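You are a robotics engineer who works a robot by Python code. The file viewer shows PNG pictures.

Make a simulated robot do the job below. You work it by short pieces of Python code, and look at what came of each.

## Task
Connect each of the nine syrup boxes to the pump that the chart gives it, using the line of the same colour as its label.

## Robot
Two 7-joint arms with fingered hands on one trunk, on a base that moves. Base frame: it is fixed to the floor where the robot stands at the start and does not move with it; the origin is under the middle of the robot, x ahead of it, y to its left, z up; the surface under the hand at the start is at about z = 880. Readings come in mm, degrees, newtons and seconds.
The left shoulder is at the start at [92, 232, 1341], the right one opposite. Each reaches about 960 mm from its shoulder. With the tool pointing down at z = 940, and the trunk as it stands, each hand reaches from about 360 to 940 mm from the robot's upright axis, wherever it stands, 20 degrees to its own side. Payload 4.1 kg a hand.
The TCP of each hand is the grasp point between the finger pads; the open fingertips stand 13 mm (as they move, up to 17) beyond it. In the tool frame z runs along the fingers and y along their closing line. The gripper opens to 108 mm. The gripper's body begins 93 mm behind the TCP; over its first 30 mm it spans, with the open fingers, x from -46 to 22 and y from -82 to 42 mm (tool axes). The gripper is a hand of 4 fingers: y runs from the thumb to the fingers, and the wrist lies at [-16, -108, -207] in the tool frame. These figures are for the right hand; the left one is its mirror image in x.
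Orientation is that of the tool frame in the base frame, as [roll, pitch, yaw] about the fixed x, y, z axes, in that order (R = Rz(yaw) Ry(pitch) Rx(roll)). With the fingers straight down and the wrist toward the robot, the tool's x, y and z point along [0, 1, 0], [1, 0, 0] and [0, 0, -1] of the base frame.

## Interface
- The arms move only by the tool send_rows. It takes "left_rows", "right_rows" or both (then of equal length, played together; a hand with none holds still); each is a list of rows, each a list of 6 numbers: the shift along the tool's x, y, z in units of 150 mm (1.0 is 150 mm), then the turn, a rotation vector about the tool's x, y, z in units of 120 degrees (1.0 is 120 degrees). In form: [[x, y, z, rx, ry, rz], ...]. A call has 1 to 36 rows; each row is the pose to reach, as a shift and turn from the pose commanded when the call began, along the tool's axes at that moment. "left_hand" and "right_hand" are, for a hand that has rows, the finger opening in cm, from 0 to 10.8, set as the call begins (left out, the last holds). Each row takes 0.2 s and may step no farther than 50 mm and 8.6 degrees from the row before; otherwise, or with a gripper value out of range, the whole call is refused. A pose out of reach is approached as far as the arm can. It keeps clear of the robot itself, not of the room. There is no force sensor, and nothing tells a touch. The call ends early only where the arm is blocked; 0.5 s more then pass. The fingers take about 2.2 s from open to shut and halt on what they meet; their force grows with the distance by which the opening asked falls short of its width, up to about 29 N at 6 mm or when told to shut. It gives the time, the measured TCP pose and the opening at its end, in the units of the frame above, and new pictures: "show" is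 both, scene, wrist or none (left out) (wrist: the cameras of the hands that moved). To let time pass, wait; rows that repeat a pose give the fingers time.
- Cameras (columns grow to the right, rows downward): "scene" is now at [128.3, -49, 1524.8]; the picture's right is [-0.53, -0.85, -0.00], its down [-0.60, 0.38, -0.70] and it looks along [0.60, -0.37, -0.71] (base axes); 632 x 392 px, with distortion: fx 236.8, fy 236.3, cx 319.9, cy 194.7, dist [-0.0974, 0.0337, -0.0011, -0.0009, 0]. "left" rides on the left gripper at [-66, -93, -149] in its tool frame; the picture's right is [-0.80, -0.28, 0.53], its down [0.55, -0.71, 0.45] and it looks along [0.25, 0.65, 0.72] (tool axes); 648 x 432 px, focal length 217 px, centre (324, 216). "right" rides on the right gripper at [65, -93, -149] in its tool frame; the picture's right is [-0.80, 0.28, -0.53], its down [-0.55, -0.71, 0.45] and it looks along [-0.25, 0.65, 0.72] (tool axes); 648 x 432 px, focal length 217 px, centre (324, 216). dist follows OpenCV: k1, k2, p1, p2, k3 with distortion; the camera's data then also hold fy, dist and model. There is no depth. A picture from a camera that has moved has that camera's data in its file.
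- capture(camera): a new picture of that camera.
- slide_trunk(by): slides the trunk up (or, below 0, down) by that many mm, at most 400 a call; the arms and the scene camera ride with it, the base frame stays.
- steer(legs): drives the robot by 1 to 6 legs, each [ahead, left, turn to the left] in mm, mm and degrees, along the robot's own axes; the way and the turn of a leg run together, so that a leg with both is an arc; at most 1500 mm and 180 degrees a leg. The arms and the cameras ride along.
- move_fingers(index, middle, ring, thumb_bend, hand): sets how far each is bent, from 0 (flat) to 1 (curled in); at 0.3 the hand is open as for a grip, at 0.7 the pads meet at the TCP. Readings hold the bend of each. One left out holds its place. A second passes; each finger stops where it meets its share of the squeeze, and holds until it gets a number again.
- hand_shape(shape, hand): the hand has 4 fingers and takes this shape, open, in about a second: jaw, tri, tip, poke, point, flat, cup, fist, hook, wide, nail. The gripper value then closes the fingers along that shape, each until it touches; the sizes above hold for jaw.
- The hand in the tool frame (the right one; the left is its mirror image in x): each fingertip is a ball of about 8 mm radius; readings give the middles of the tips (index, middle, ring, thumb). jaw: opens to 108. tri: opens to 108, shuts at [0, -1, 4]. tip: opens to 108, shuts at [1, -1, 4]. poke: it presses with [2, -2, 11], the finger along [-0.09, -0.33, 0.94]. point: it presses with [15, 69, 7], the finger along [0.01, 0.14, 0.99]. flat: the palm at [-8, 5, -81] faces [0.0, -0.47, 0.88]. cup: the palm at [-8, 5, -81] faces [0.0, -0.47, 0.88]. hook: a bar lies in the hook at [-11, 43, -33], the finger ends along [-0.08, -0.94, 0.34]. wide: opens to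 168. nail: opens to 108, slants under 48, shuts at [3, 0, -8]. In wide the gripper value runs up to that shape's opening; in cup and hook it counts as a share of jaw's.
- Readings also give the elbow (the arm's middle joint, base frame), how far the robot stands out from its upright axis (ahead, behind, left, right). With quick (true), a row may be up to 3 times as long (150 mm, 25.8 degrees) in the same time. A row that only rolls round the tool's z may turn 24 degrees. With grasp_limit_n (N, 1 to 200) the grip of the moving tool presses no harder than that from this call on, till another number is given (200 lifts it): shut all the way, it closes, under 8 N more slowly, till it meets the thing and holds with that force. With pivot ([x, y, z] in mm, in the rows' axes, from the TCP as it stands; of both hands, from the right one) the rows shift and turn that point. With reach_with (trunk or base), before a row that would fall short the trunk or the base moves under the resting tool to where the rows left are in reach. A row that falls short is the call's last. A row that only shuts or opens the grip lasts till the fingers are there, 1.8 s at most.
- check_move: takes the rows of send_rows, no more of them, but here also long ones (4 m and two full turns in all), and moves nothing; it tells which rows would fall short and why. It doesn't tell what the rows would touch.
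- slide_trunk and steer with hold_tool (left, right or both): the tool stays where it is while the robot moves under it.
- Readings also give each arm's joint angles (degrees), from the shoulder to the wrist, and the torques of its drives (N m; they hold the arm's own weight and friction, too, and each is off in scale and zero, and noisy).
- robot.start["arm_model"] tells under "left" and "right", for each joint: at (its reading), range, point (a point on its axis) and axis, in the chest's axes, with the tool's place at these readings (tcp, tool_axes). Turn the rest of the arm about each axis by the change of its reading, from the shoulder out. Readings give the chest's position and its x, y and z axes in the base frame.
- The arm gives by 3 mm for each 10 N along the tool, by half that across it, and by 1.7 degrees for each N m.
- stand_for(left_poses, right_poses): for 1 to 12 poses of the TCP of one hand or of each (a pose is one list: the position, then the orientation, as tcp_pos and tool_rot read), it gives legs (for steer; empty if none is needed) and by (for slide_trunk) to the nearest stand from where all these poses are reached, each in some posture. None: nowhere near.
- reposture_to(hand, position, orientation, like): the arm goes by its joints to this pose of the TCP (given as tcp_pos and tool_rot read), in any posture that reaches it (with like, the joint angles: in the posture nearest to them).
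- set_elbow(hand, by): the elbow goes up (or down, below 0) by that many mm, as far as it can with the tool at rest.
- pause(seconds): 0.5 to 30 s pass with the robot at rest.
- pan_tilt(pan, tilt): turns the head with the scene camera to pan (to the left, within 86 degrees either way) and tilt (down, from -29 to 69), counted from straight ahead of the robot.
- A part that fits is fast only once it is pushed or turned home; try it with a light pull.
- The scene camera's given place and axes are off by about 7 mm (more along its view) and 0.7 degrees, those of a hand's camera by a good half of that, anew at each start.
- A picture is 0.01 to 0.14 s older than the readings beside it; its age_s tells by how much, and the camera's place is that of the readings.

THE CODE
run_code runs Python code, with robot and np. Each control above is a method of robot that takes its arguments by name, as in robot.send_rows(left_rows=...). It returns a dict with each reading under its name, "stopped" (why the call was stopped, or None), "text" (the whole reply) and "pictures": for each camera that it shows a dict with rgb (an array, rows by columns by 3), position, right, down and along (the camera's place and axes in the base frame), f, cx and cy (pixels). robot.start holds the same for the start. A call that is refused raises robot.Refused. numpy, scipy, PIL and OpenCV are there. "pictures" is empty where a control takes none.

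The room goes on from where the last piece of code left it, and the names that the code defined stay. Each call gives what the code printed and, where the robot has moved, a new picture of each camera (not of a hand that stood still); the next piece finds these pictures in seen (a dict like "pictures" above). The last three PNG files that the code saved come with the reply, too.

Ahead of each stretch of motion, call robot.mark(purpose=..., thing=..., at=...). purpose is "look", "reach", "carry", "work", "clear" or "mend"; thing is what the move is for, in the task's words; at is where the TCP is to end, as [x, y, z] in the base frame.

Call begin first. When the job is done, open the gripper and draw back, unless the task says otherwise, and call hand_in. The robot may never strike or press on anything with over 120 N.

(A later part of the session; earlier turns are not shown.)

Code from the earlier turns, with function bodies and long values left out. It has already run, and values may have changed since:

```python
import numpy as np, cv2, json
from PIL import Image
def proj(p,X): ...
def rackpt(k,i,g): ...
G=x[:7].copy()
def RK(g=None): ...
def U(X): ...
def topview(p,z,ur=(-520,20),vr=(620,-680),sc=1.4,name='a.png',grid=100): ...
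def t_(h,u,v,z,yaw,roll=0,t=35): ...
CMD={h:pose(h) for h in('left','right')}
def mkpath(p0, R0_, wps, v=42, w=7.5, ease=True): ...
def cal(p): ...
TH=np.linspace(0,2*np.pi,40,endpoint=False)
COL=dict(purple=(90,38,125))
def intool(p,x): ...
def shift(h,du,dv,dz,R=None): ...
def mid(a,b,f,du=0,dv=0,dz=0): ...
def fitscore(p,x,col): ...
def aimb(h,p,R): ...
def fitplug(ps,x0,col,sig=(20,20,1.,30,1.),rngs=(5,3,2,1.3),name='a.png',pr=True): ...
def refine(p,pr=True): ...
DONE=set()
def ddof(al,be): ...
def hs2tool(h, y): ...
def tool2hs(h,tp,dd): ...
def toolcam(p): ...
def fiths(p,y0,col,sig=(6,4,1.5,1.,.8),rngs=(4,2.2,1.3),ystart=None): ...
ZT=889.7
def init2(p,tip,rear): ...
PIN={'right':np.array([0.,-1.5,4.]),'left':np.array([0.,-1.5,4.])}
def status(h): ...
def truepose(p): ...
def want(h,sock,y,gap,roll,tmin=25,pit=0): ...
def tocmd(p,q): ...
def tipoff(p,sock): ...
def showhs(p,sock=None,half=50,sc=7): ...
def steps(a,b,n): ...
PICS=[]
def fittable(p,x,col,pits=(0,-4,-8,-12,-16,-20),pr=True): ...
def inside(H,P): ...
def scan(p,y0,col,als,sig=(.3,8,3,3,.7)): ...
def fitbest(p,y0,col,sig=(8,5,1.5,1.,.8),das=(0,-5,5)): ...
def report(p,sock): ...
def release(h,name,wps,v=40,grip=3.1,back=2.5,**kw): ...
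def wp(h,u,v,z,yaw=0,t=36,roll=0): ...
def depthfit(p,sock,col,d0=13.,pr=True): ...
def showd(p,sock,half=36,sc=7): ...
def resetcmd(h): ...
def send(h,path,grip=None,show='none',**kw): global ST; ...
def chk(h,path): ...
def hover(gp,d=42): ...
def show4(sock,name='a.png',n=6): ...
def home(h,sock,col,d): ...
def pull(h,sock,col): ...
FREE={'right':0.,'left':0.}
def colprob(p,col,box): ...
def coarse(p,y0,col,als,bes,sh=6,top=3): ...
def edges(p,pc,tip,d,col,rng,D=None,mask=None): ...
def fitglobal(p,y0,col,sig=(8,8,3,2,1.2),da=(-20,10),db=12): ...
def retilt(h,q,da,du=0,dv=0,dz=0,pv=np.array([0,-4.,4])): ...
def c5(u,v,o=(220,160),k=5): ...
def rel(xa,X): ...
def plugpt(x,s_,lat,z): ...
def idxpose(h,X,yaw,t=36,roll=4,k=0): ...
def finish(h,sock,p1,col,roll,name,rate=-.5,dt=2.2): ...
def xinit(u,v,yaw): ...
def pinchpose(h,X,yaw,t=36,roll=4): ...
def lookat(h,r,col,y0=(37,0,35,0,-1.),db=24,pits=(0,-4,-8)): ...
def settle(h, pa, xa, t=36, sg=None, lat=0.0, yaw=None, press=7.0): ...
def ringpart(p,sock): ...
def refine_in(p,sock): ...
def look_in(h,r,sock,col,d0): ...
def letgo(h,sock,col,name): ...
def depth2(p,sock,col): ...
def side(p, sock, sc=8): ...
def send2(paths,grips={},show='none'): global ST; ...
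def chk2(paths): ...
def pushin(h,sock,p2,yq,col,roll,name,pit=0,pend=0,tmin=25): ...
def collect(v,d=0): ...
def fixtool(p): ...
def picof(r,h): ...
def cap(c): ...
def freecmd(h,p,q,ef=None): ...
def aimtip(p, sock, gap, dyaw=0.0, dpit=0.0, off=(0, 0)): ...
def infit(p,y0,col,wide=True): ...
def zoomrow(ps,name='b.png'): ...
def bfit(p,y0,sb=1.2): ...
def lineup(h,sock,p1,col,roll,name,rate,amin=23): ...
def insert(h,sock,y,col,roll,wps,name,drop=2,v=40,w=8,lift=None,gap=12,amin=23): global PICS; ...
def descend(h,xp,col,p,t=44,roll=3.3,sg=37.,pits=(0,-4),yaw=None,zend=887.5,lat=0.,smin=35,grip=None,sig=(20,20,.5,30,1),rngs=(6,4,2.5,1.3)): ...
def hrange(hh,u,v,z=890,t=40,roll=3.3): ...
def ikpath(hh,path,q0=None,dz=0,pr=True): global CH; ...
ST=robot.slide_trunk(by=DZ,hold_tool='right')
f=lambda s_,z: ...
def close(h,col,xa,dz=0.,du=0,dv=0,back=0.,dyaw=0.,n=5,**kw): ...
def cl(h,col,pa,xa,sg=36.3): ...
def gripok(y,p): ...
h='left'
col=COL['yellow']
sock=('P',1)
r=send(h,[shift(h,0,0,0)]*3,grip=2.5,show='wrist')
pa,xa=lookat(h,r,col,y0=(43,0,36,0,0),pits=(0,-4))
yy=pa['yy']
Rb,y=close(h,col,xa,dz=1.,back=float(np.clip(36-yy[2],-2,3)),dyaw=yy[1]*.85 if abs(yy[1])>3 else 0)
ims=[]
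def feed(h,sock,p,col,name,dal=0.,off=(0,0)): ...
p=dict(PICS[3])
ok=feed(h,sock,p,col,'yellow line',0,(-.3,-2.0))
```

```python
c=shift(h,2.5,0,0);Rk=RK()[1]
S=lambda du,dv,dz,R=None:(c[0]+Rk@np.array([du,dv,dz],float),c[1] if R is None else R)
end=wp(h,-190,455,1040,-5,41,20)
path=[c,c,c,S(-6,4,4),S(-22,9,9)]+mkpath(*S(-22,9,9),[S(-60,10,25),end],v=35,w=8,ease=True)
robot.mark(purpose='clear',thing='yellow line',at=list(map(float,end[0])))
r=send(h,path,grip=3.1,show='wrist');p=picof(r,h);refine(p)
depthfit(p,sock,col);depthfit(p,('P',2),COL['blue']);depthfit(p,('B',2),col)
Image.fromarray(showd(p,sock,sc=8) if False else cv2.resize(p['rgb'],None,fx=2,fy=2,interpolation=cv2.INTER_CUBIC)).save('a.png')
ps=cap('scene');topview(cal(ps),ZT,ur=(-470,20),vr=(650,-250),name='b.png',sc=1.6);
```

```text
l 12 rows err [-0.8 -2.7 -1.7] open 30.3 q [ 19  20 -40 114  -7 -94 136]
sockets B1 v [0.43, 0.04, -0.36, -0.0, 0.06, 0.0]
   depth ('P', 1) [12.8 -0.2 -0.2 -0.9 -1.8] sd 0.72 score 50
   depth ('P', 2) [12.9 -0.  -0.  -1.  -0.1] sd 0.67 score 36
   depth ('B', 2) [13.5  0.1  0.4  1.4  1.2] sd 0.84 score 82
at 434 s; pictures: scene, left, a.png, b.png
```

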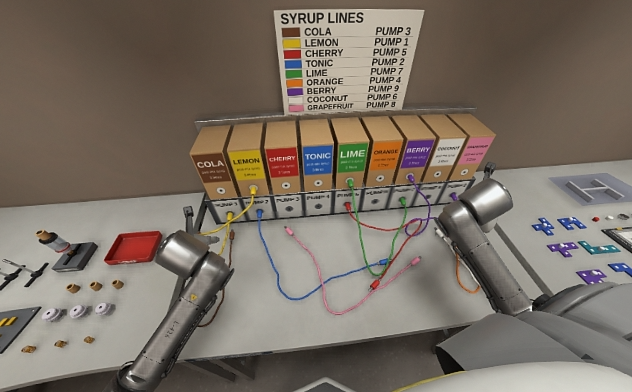

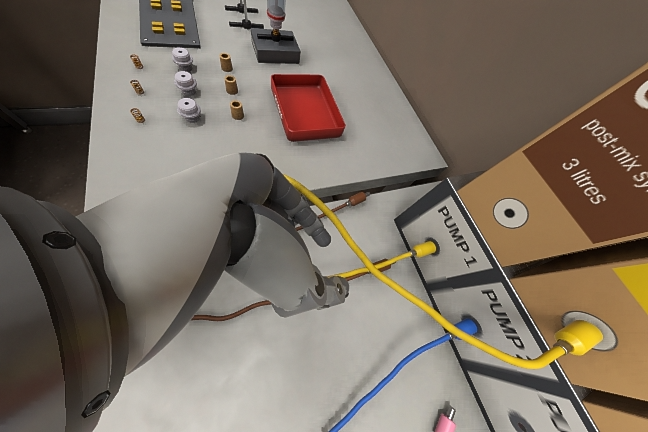

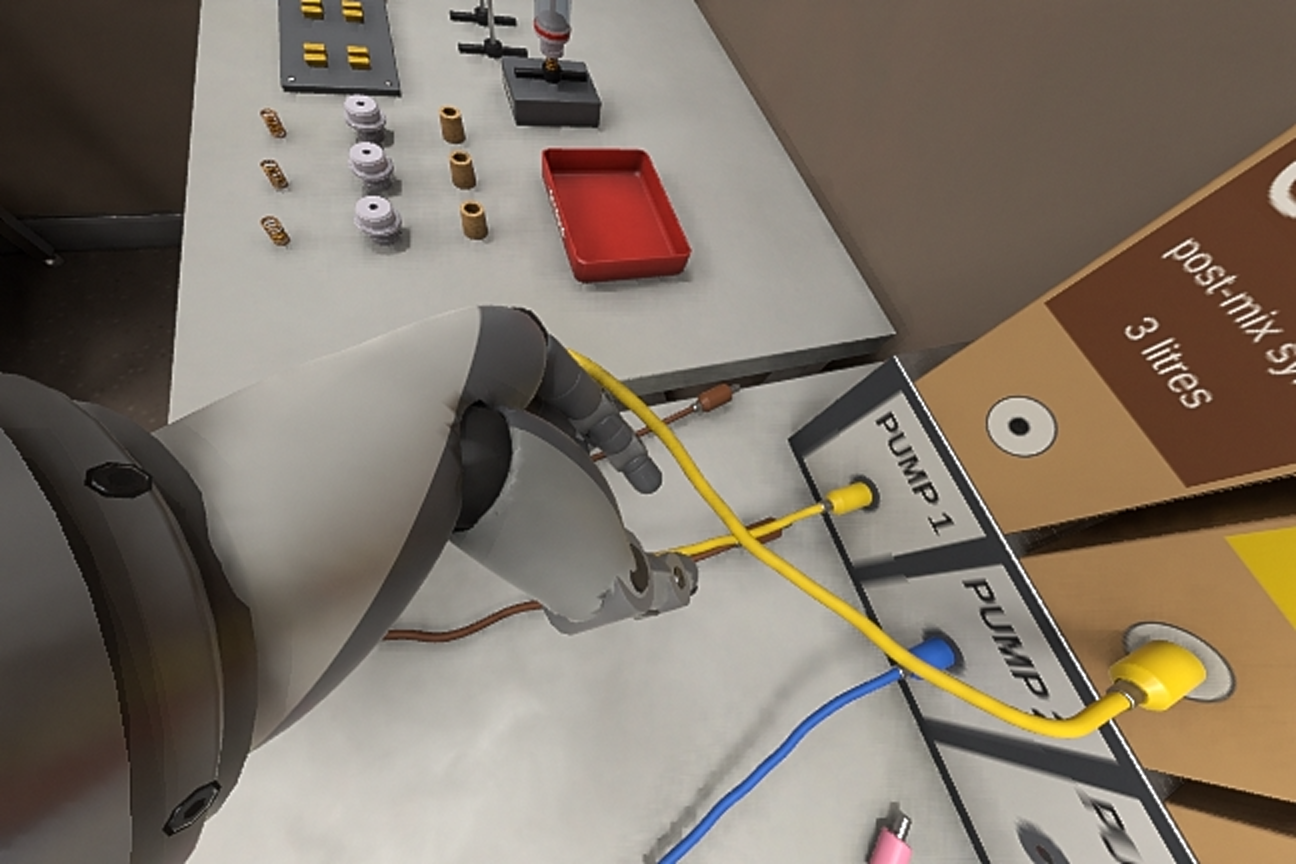

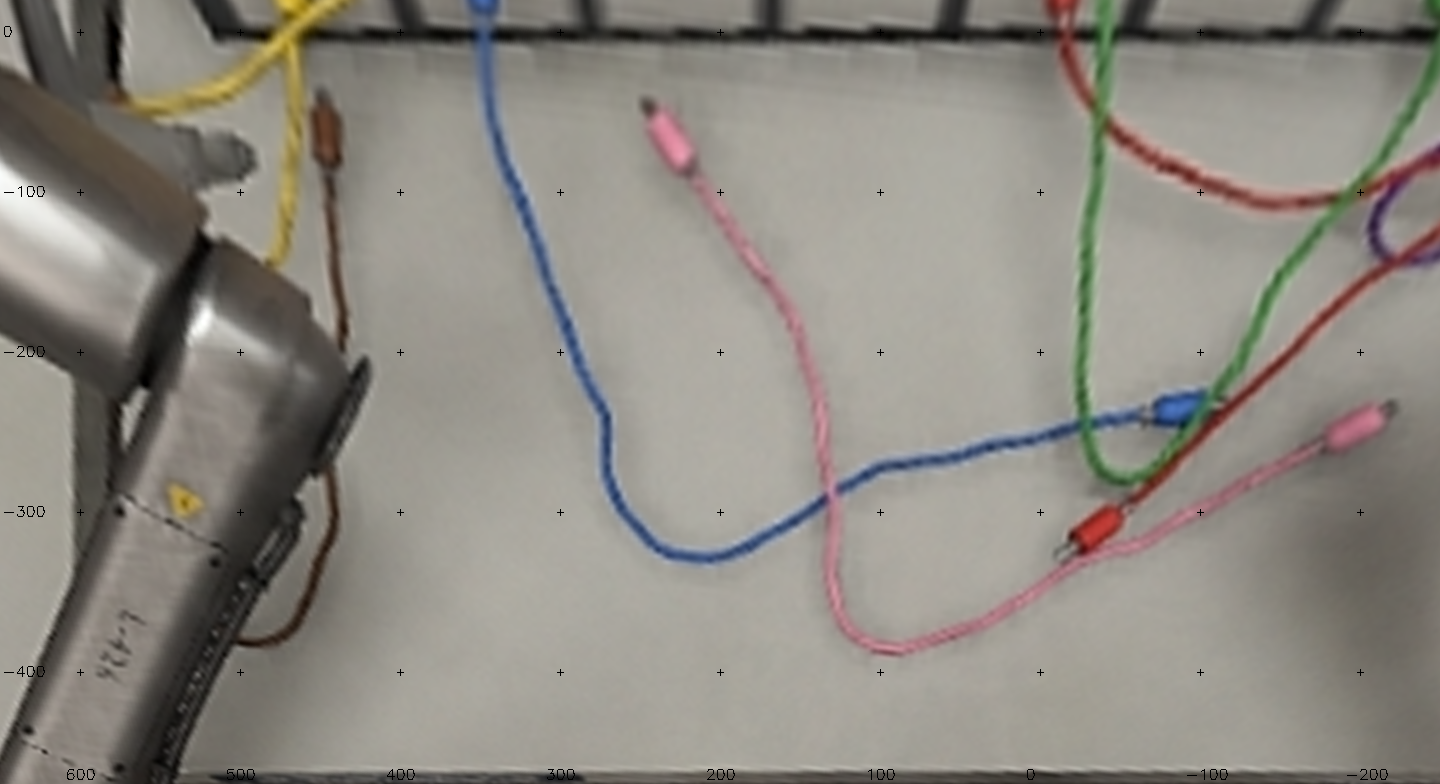

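```python
wps=[wp(h,-175,425,1030,-8,28,4),wp(h,-185,410,1035,-12,14,-12),wp(h,-200,415,1085,-12,14,-12)]
path=mkpath(*CMD[h],wps,v=30,w=8)
if chk(h,path):
    robot.mark(purpose='clear',thing='yellow line',at=list(map(float,wps[-1][0])))
    r=send(h,path,show='wrist');p=picof(r,h);refine(p)
    Image.fromarray(cv2.resize(p['rgb'],None,fx=2,fy=2,interpolation=cv2.INTER_CUBIC)).save('a.png')
    ps=cap('scene');topview(cal(ps),ZT,ur=(-470,20),vr=(650,-250),name='b.png',sc=1.6);
```

```text
9 every row is in reach
l 9 rows err [ 0.3 -2.  -2.7] open 29.3 q [  27   -1  -39   99  -38 -115   93]
sockets B1 v [0.25, 0.14, -0.14, -0.01, 0.03, 0.02]
at 436 s; pictures: scene, left, a.png, b.png
```

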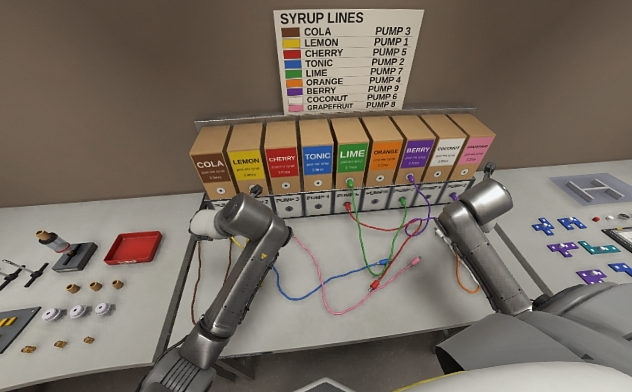

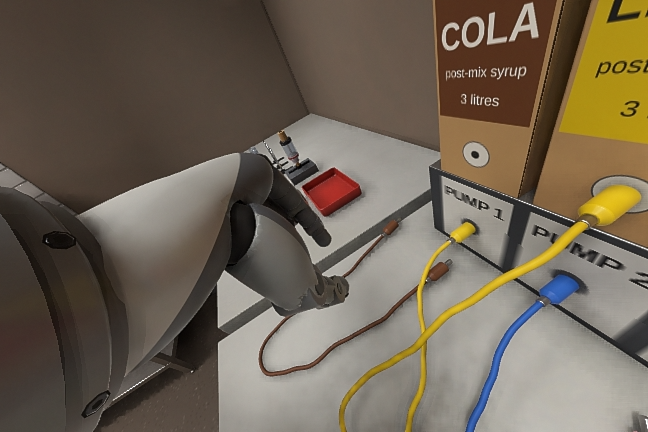

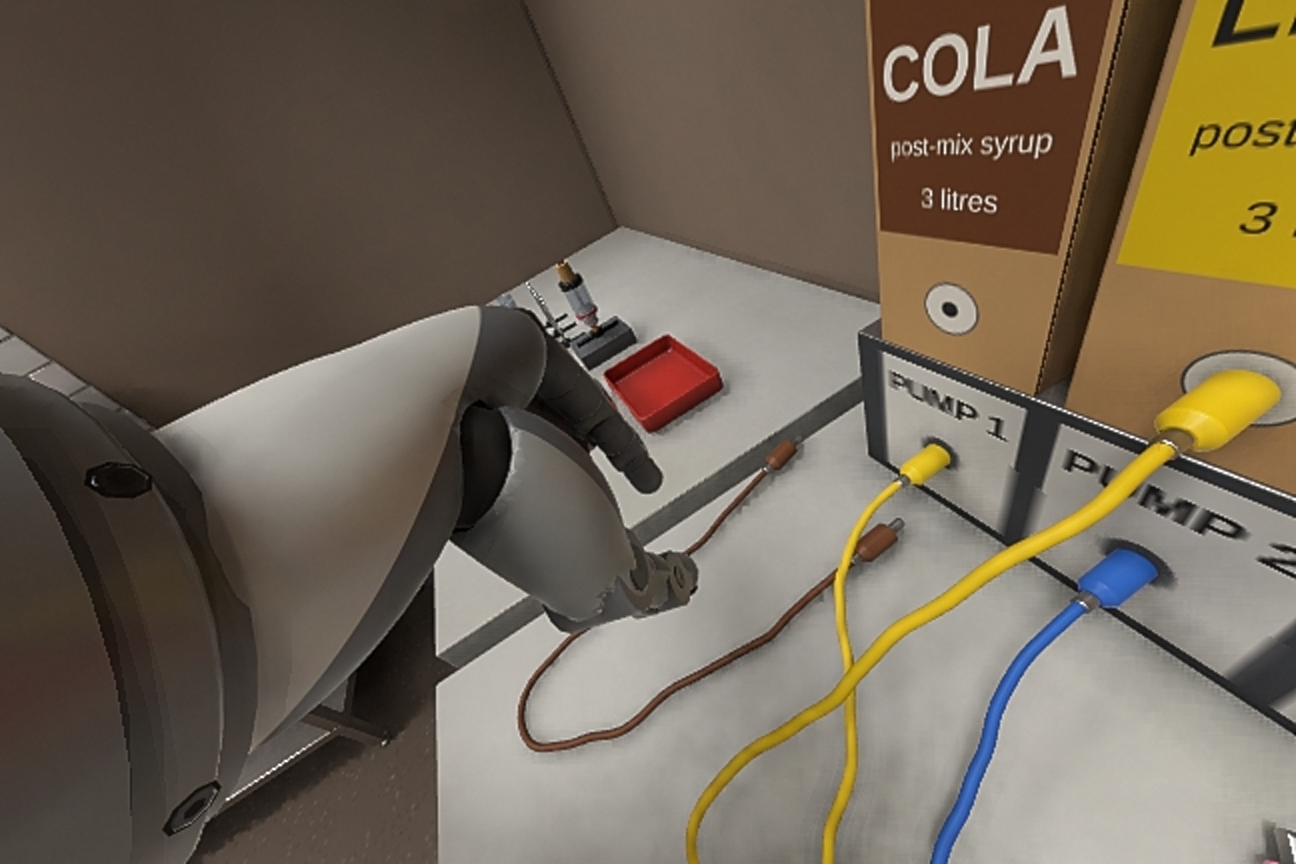

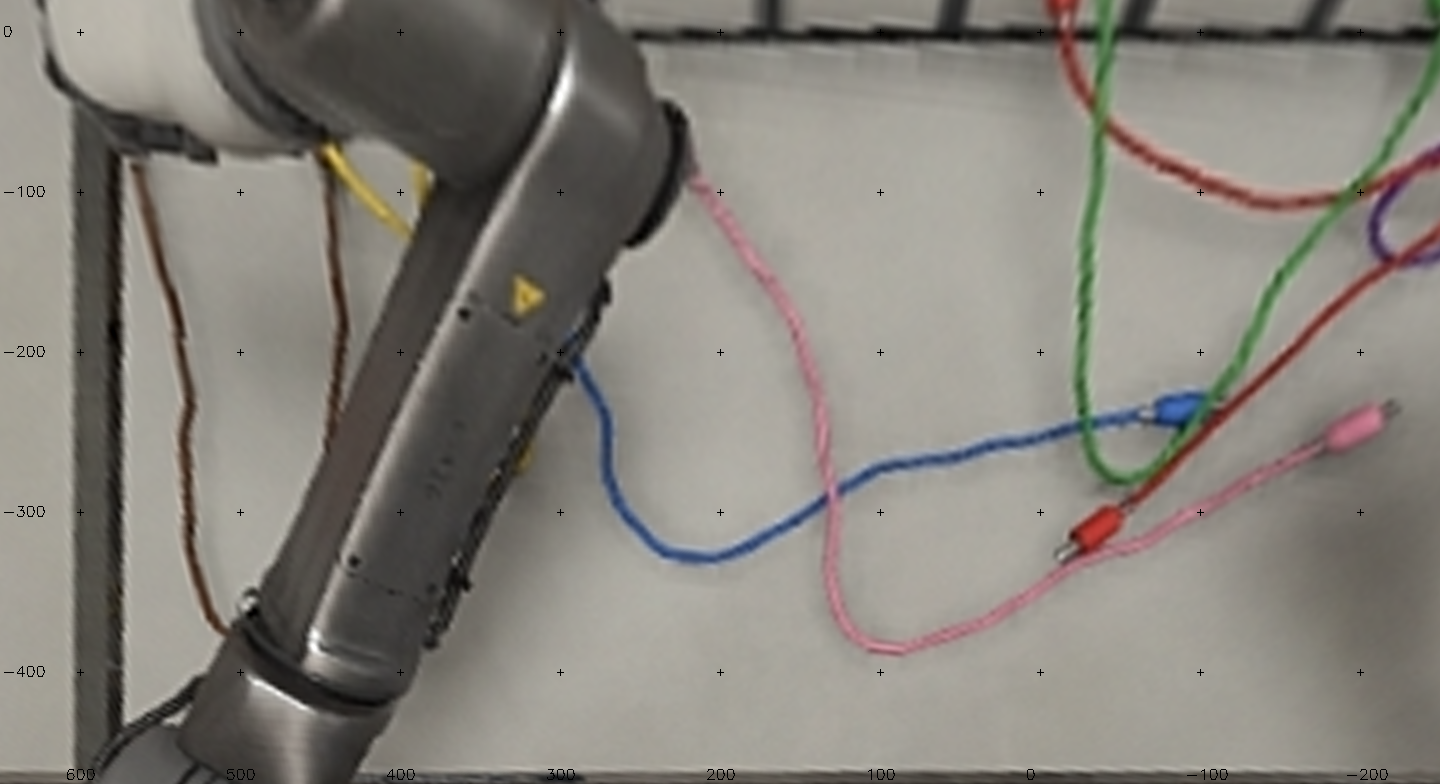

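```python
import inspect
p=cap('left');refine(p);ps=cap('scene')
topview(cal(p),ZT,ur=(-420,30),vr=(680,150),sc=2.2,name='a.png',grid=50)
Image.fromarray(p['rgb']).resize((1296,864),Image.BICUBIC).save('b.png')
Image.fromarray(ps['rgb']).resize((1264,784),Image.BICUBIC).save('c.png')
```

```text
sockets B1 v [0.17, 0.11, -0.09, -0.01, 0.02, 0.01]
at 436 s; pictures: a.png, b.png, c.png
```

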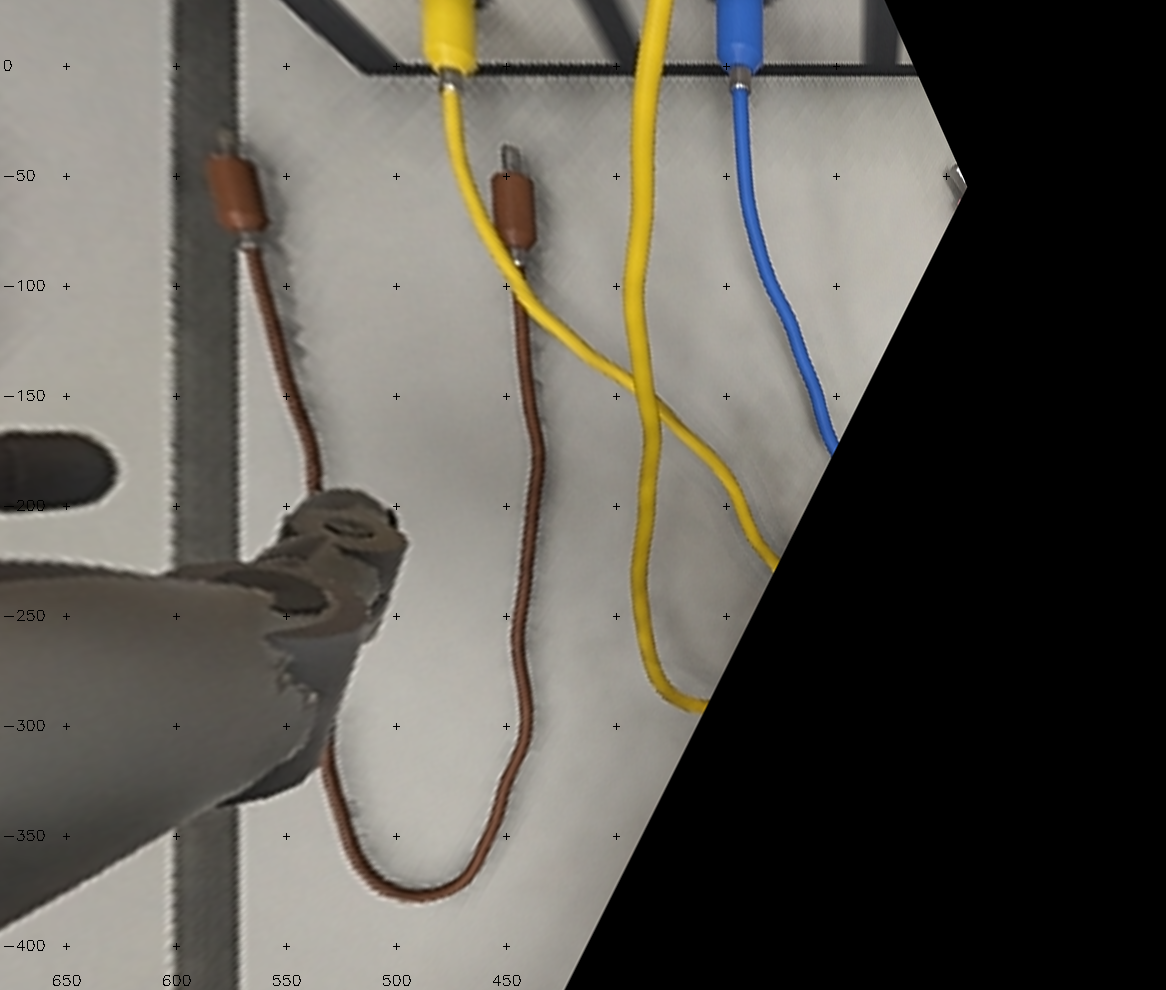

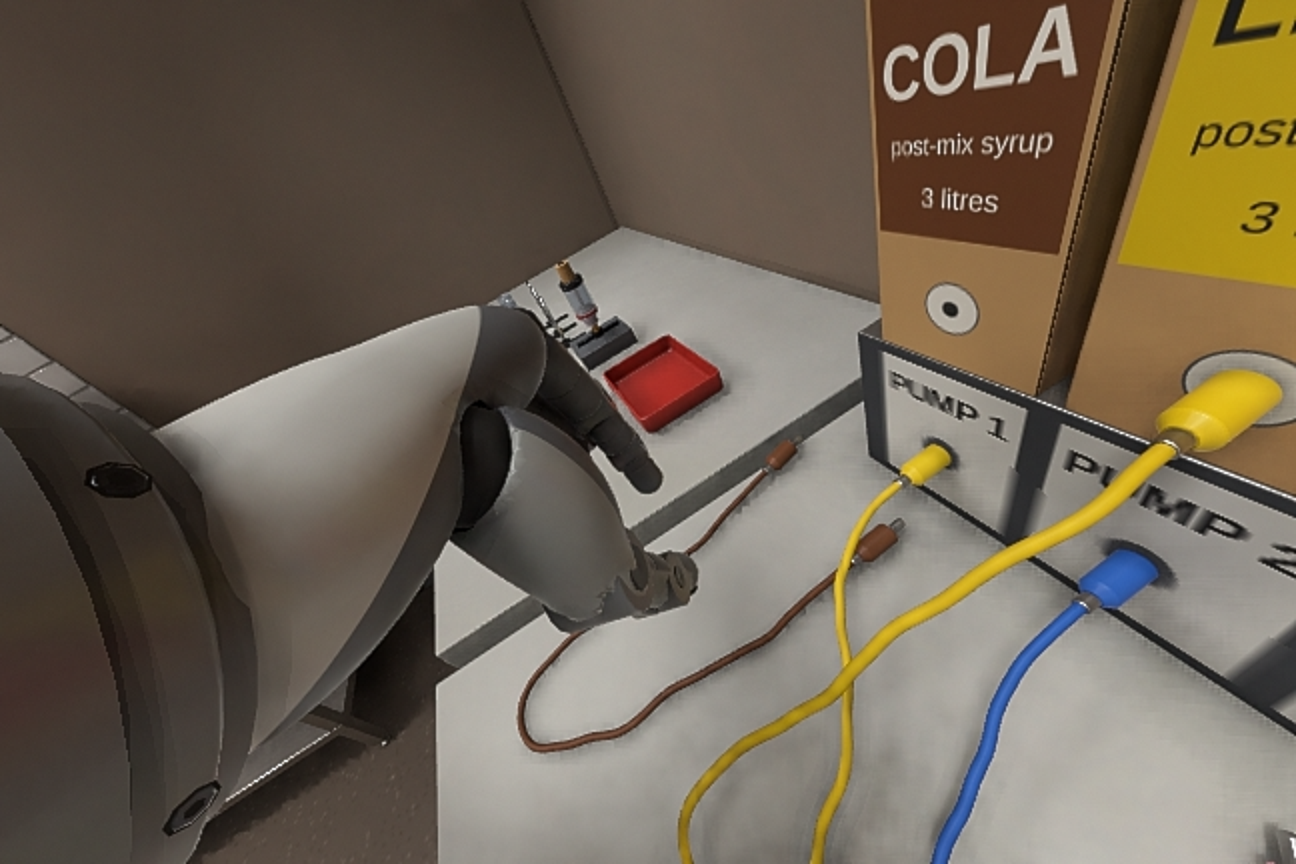

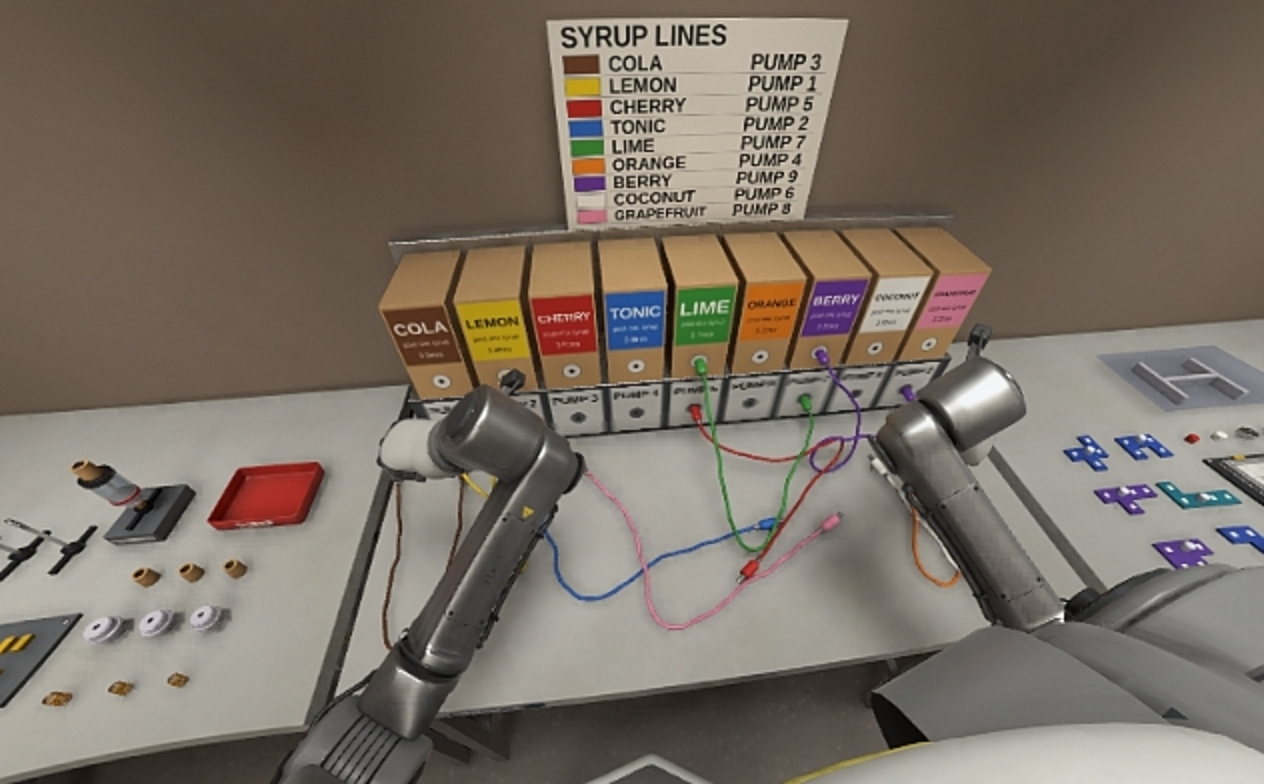

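```python
pr_=cap('right');refine(pr_)
print(U(pr_['position']),U(p['position']),U(ps['position']))
topview(cal(pr_),ZT,ur=(-460,30),vr=(100,-640),sc=1.9,name='a.png',grid=50)
Image.fromarray(pr_['rgb']).resize((1296,864),Image.BICUBIC).save('b.png')
topview(cal(ps),ZT,ur=(-470,30),vr=(600,-640),sc=1.2,name='c.png',grid=100);
```

```text
sockets P8 B8 B9 v [-0.41, 0.06, -0.26, 0.01, -0.07, -0.01]
[-251.4 -254.1 1281.7] [-202.1  287.7 1224.7] [-612.9  169.  1624.9]
at 436 s; pictures: a.png, b.png, c.png
```

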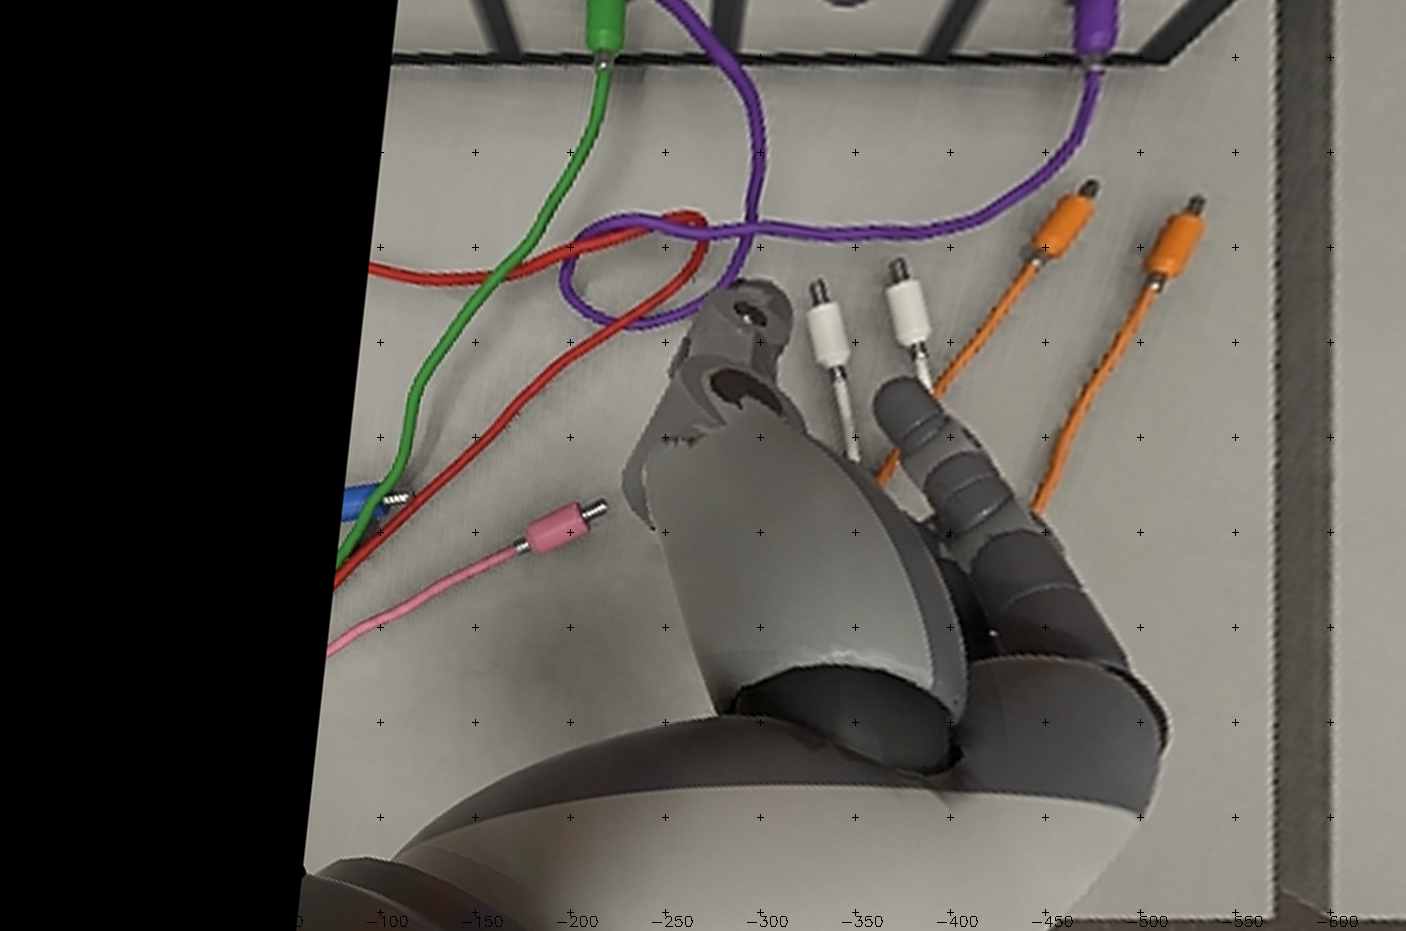

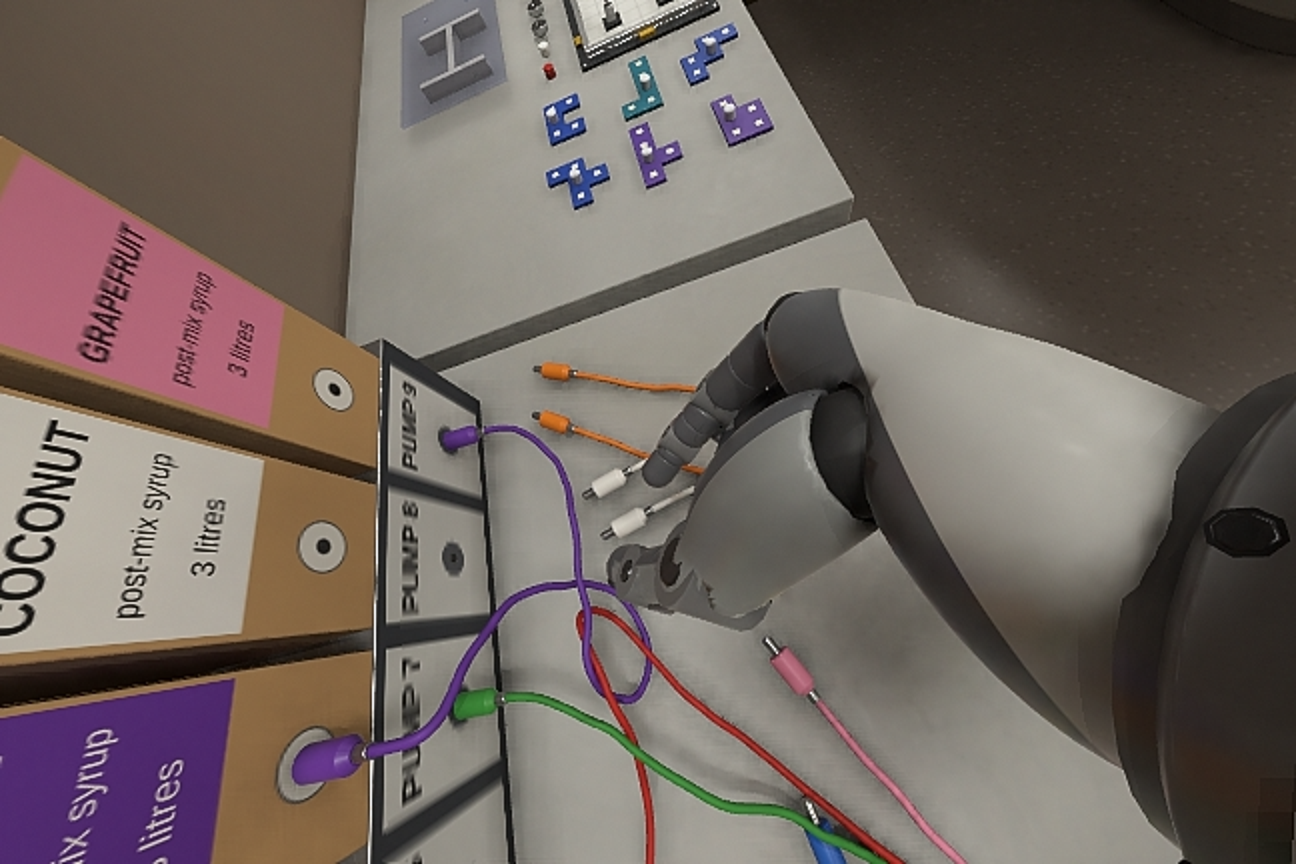

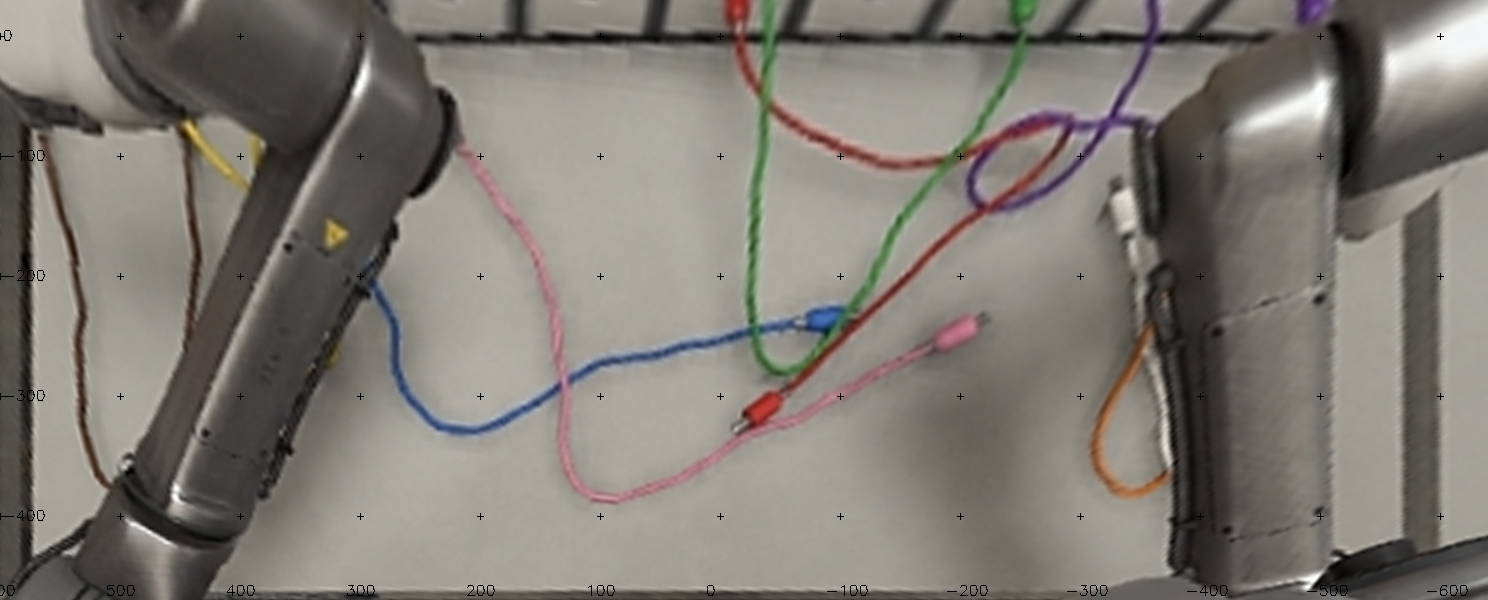

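```python
im=Image.fromarray(pr_['rgb'][275:365,270:350]).resize((960,1080),Image.LANCZOS);im.save('a.png')
for yaw in (-50,-55,-60,-65,-70):
    print(yaw,t_('right',-248,-190,890,yaw,3.3,43), t_('left',-248,-190,890,yaw,3.3,43))
print(ST['right_joint angles'],ST['chest position'])
```

```text
-50 [  5 -16  26  87 -69 -85 154] e0 m7 [ 21 -21 -79  29 -43 -58 150] e318 m2
-55 [  8 -17  30  84 -71 -87 157] e0 m6 [ 22 -21 -80  30 -41 -54 147] e292 m2
-60 [ 12 -18  35  82 -73 -89 159] e0 m5 [ 23 -21 -80  31 -39 -50 144] e268 m2
-65 [ 16 -19  41  79 -75 -90 162] e0 m4 [ 25 -21 -80  32 -36 -45 140] e245 m2
-70 [ 21 -19  47  76 -78 -91 165] e0 m4 [ 26 -21 -80  33 -33 -41 136] e224 m2
[-13.1, 34.3, 11.3, 133.2, 2.3, -107.9, 150.9] [3.0, -1.7, 1417.9]
at 436 s; pictures: a.png
```

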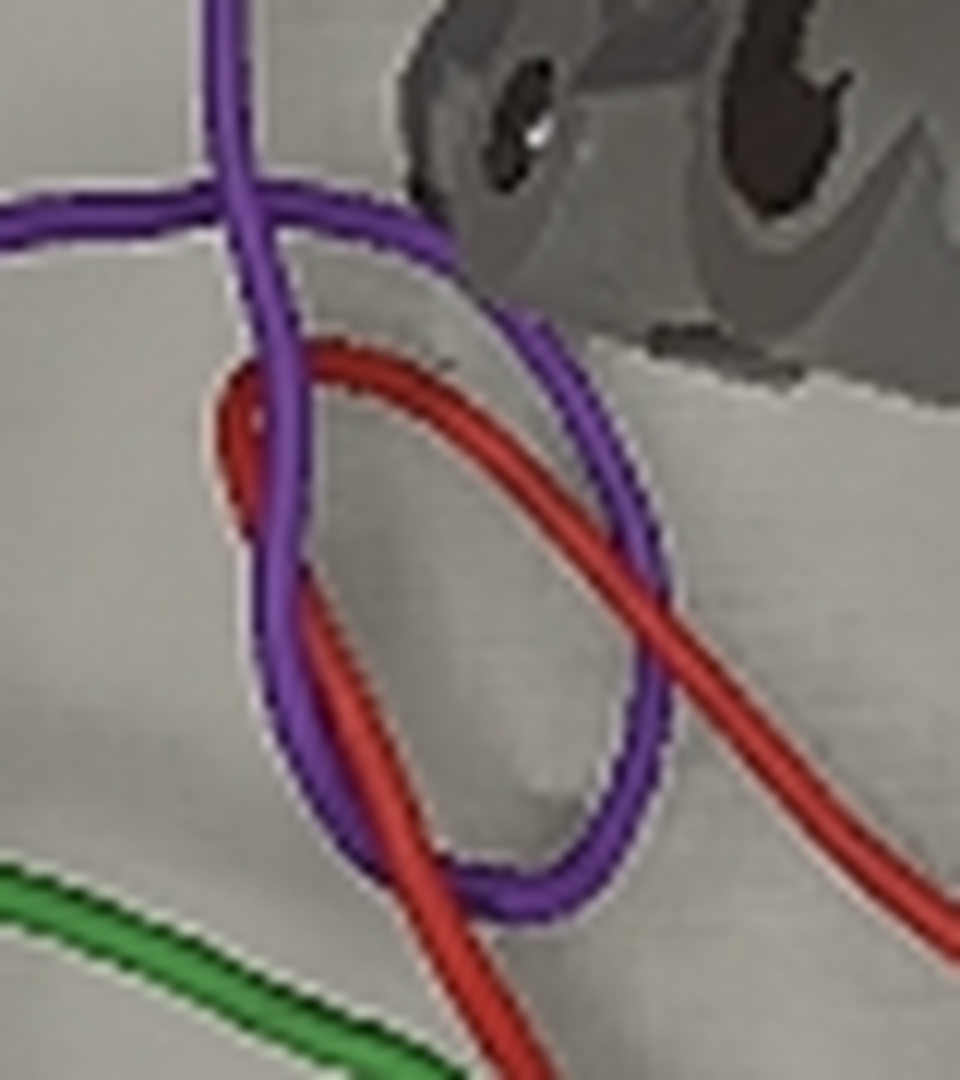

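```python
h='right';col=COL['pink']
x=fitplug([pr_],xinit(-235,-219,-65),col,name=None);x=fittable(pr_,x,col,pits=(0,-4));print(x,fitscore(pr_,x,col))
gp=pinchpose(h,plugpt(x,36,0,890),x[3]+3,42,3.3)
hv=hover(gp,48)
path=mkpath(*CMD[h],[mid(CMD[h],hv,.55,du=-25,dz=15),hv],v=42,w=7.5)
chk(h,path+[gp]);o=ikpath(h,path+[gp])
for nm,pt in dict(wrist=[-16,-108,-207],cam=[65,-93,-149],thumbbase=[-20,-70,-100]).items(): print(nm,U(gp[0]+gp[1]@np.array(pt)))
y=np.array([40,0,36,0,1.]);pre=aimb(h,*want(h,('P',8),y,13,48))
wps=[(gp[0]+[0,0,25],gp[1]),wp(h,-255,-290,965,-40,42,25),wp(h,-140,-360,962,-8,41,45),pre]
path2=mkpath(*gp,wps,v=45,w=8.3);print(len(path2));ikpath(h,path2,q0=o[-1][2]);
```

```text
plug [-234.8 -220.   889.4  -65.     0.1] med 0.14 n 62
[(0, 50), (-4, 53)]
[-234.9 -219.8  888.7  -65.    -4. ] 52.7359650890621
9 every row is in reach
max err 1 bad rows [] min margin 2 last [14, -19, 37, 82, -74, -90, 159]
wrist [-235.5   -6.1 1042. ]
cam [-202.8 -100.8 1052.2]
thumbbase [-232.6  -82.2  957.7]
13
max err 0 bad rows [] min margin 3 last [11, 25, 38, 79, 27, -75, 96]
at 436 s; pictures: scene
```

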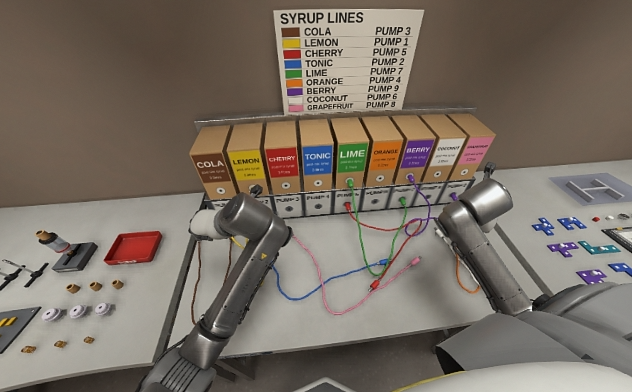

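```python
robot.mark(purpose='reach',thing='pink line plug',at=list(map(float,gp[0])))
path=mkpath(*CMD[h],[mid(CMD[h],hv,.55,du=-25,dz=15),hv],v=32,w=6)
r=send(h,path,grip=2.9,show='wrist');ph=picof(r,h)
refine(ph);x1=fitplug([ph],x,col,sig=(20,20,.5,30,1),rngs=(6,4,2.5,1.3),name='a.png');print(fitscore(ph,x1,col))
Image.fromarray(ph['rgb']).resize((1296,864),Image.BICUBIC).save('b.png')
```

```text
r 10 rows err [ 1.1 -0.5 -0.6] open 28.8 q [   2   -5    4   92  -53 -115  166]
sockets  v 0
plug [-236.  -220.3  888.9  -67.6   -3.6] med 0.16 n 91
70.45184058543472
at 439 s; pictures: scene, right, a.png, b.png
```

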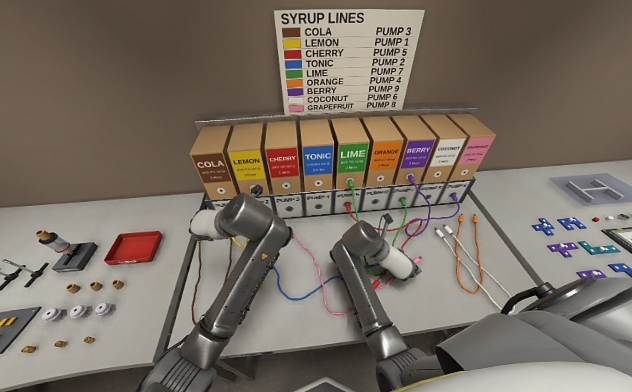

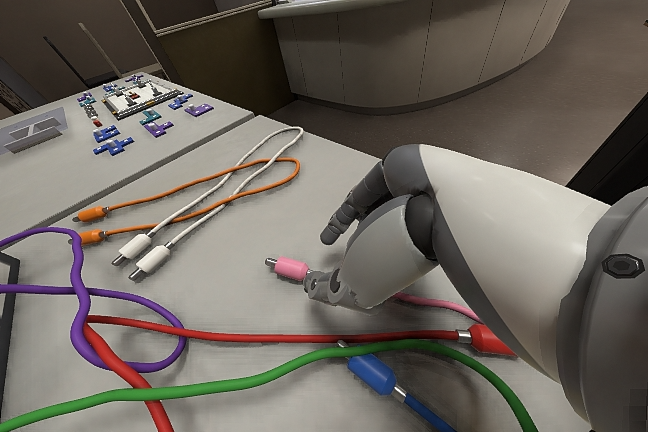

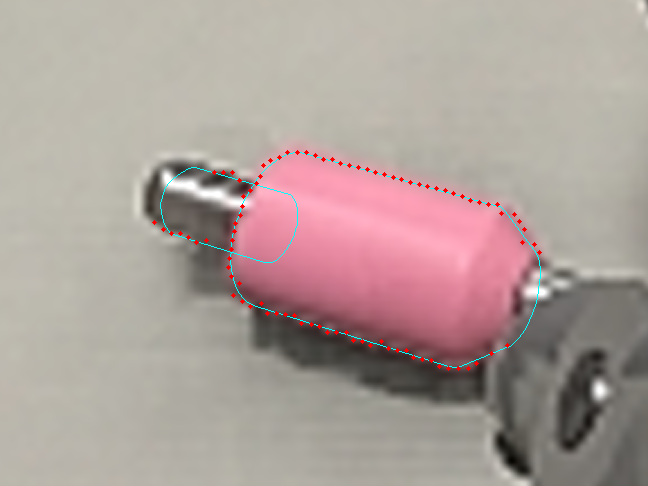

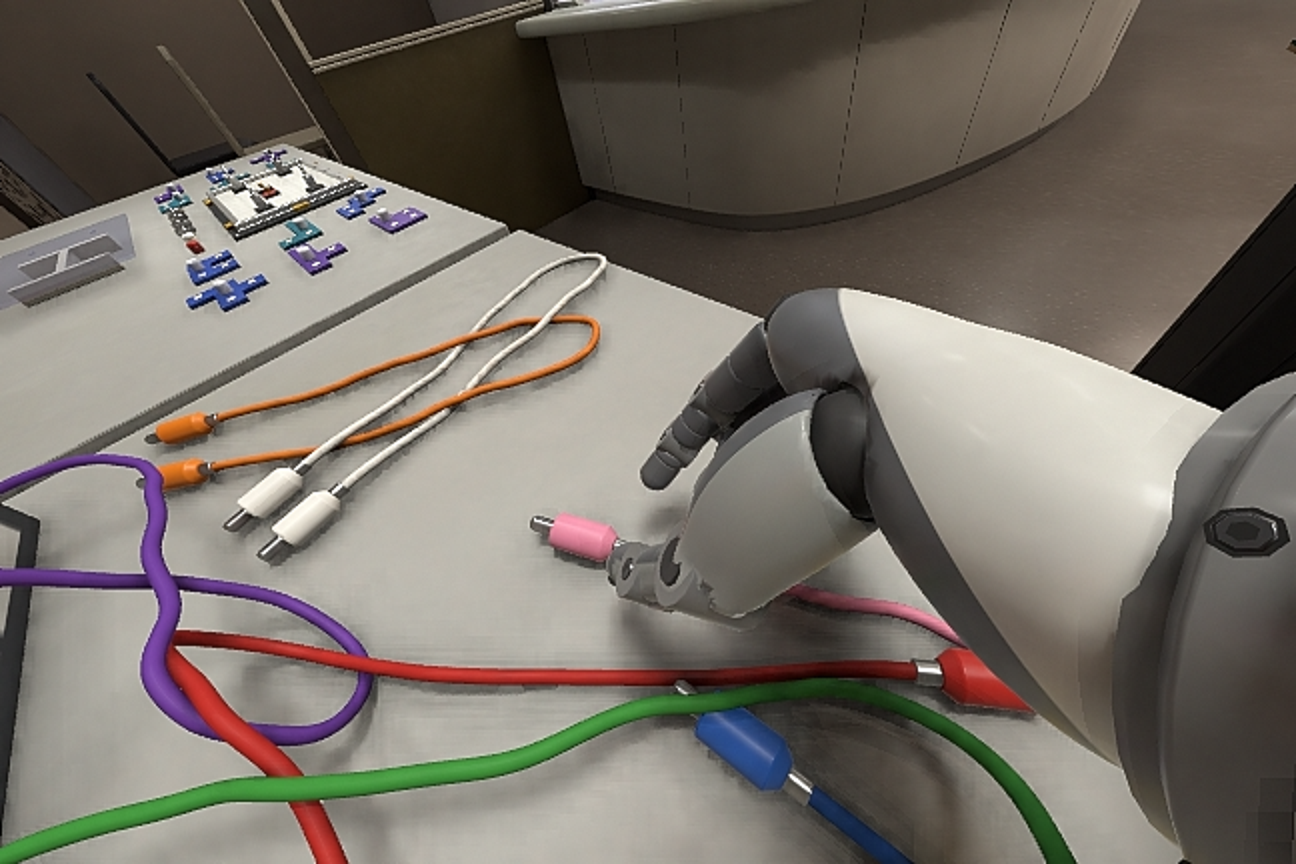

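```python
x=x1
g2=pinchpose(h,plugpt(x,36,0,887),-66,43,3.3)
if chk(h,mkpath(*CMD[h],[g2],v=16)):
    pa,xa=descend(h,x,col,ph,t=43,sg=37,zend=886.5,yaw=-66)
```

```text
5 every row is in reach
sockets  v 0
plug [-235.6 -220.1  889.1  -66.8   -3.2] med 0.17 n 89
[(0, 73), (-4, 72)]
plug [-235.4 -220.7  889.7  -66.1    0.1] score 73
r 5 rows err [-1.2 -1.4  3.7] open 29.7 q [   6   -3   10   82  -52 -111  172]
pinch [-252.  -188.2  890.4] [[0.8, 21.9, 4.6], [-9.0, -4.1, -51.3], [-26.5, -8.1, -59.9], [-0.1, -22.4, 3.1]] [6.13, -0.59, -1.85, 5.52, 0.74, 0.23, -0.28] t 440.4
[(0, 61), (-4, 61)]
plug [-237.9 -220.7  889.8  -67.9   -0. ] in hand [43.4  2.  38.3 -0.9 -0.7]
at 440 s; pictures: scene, right, a.png
```

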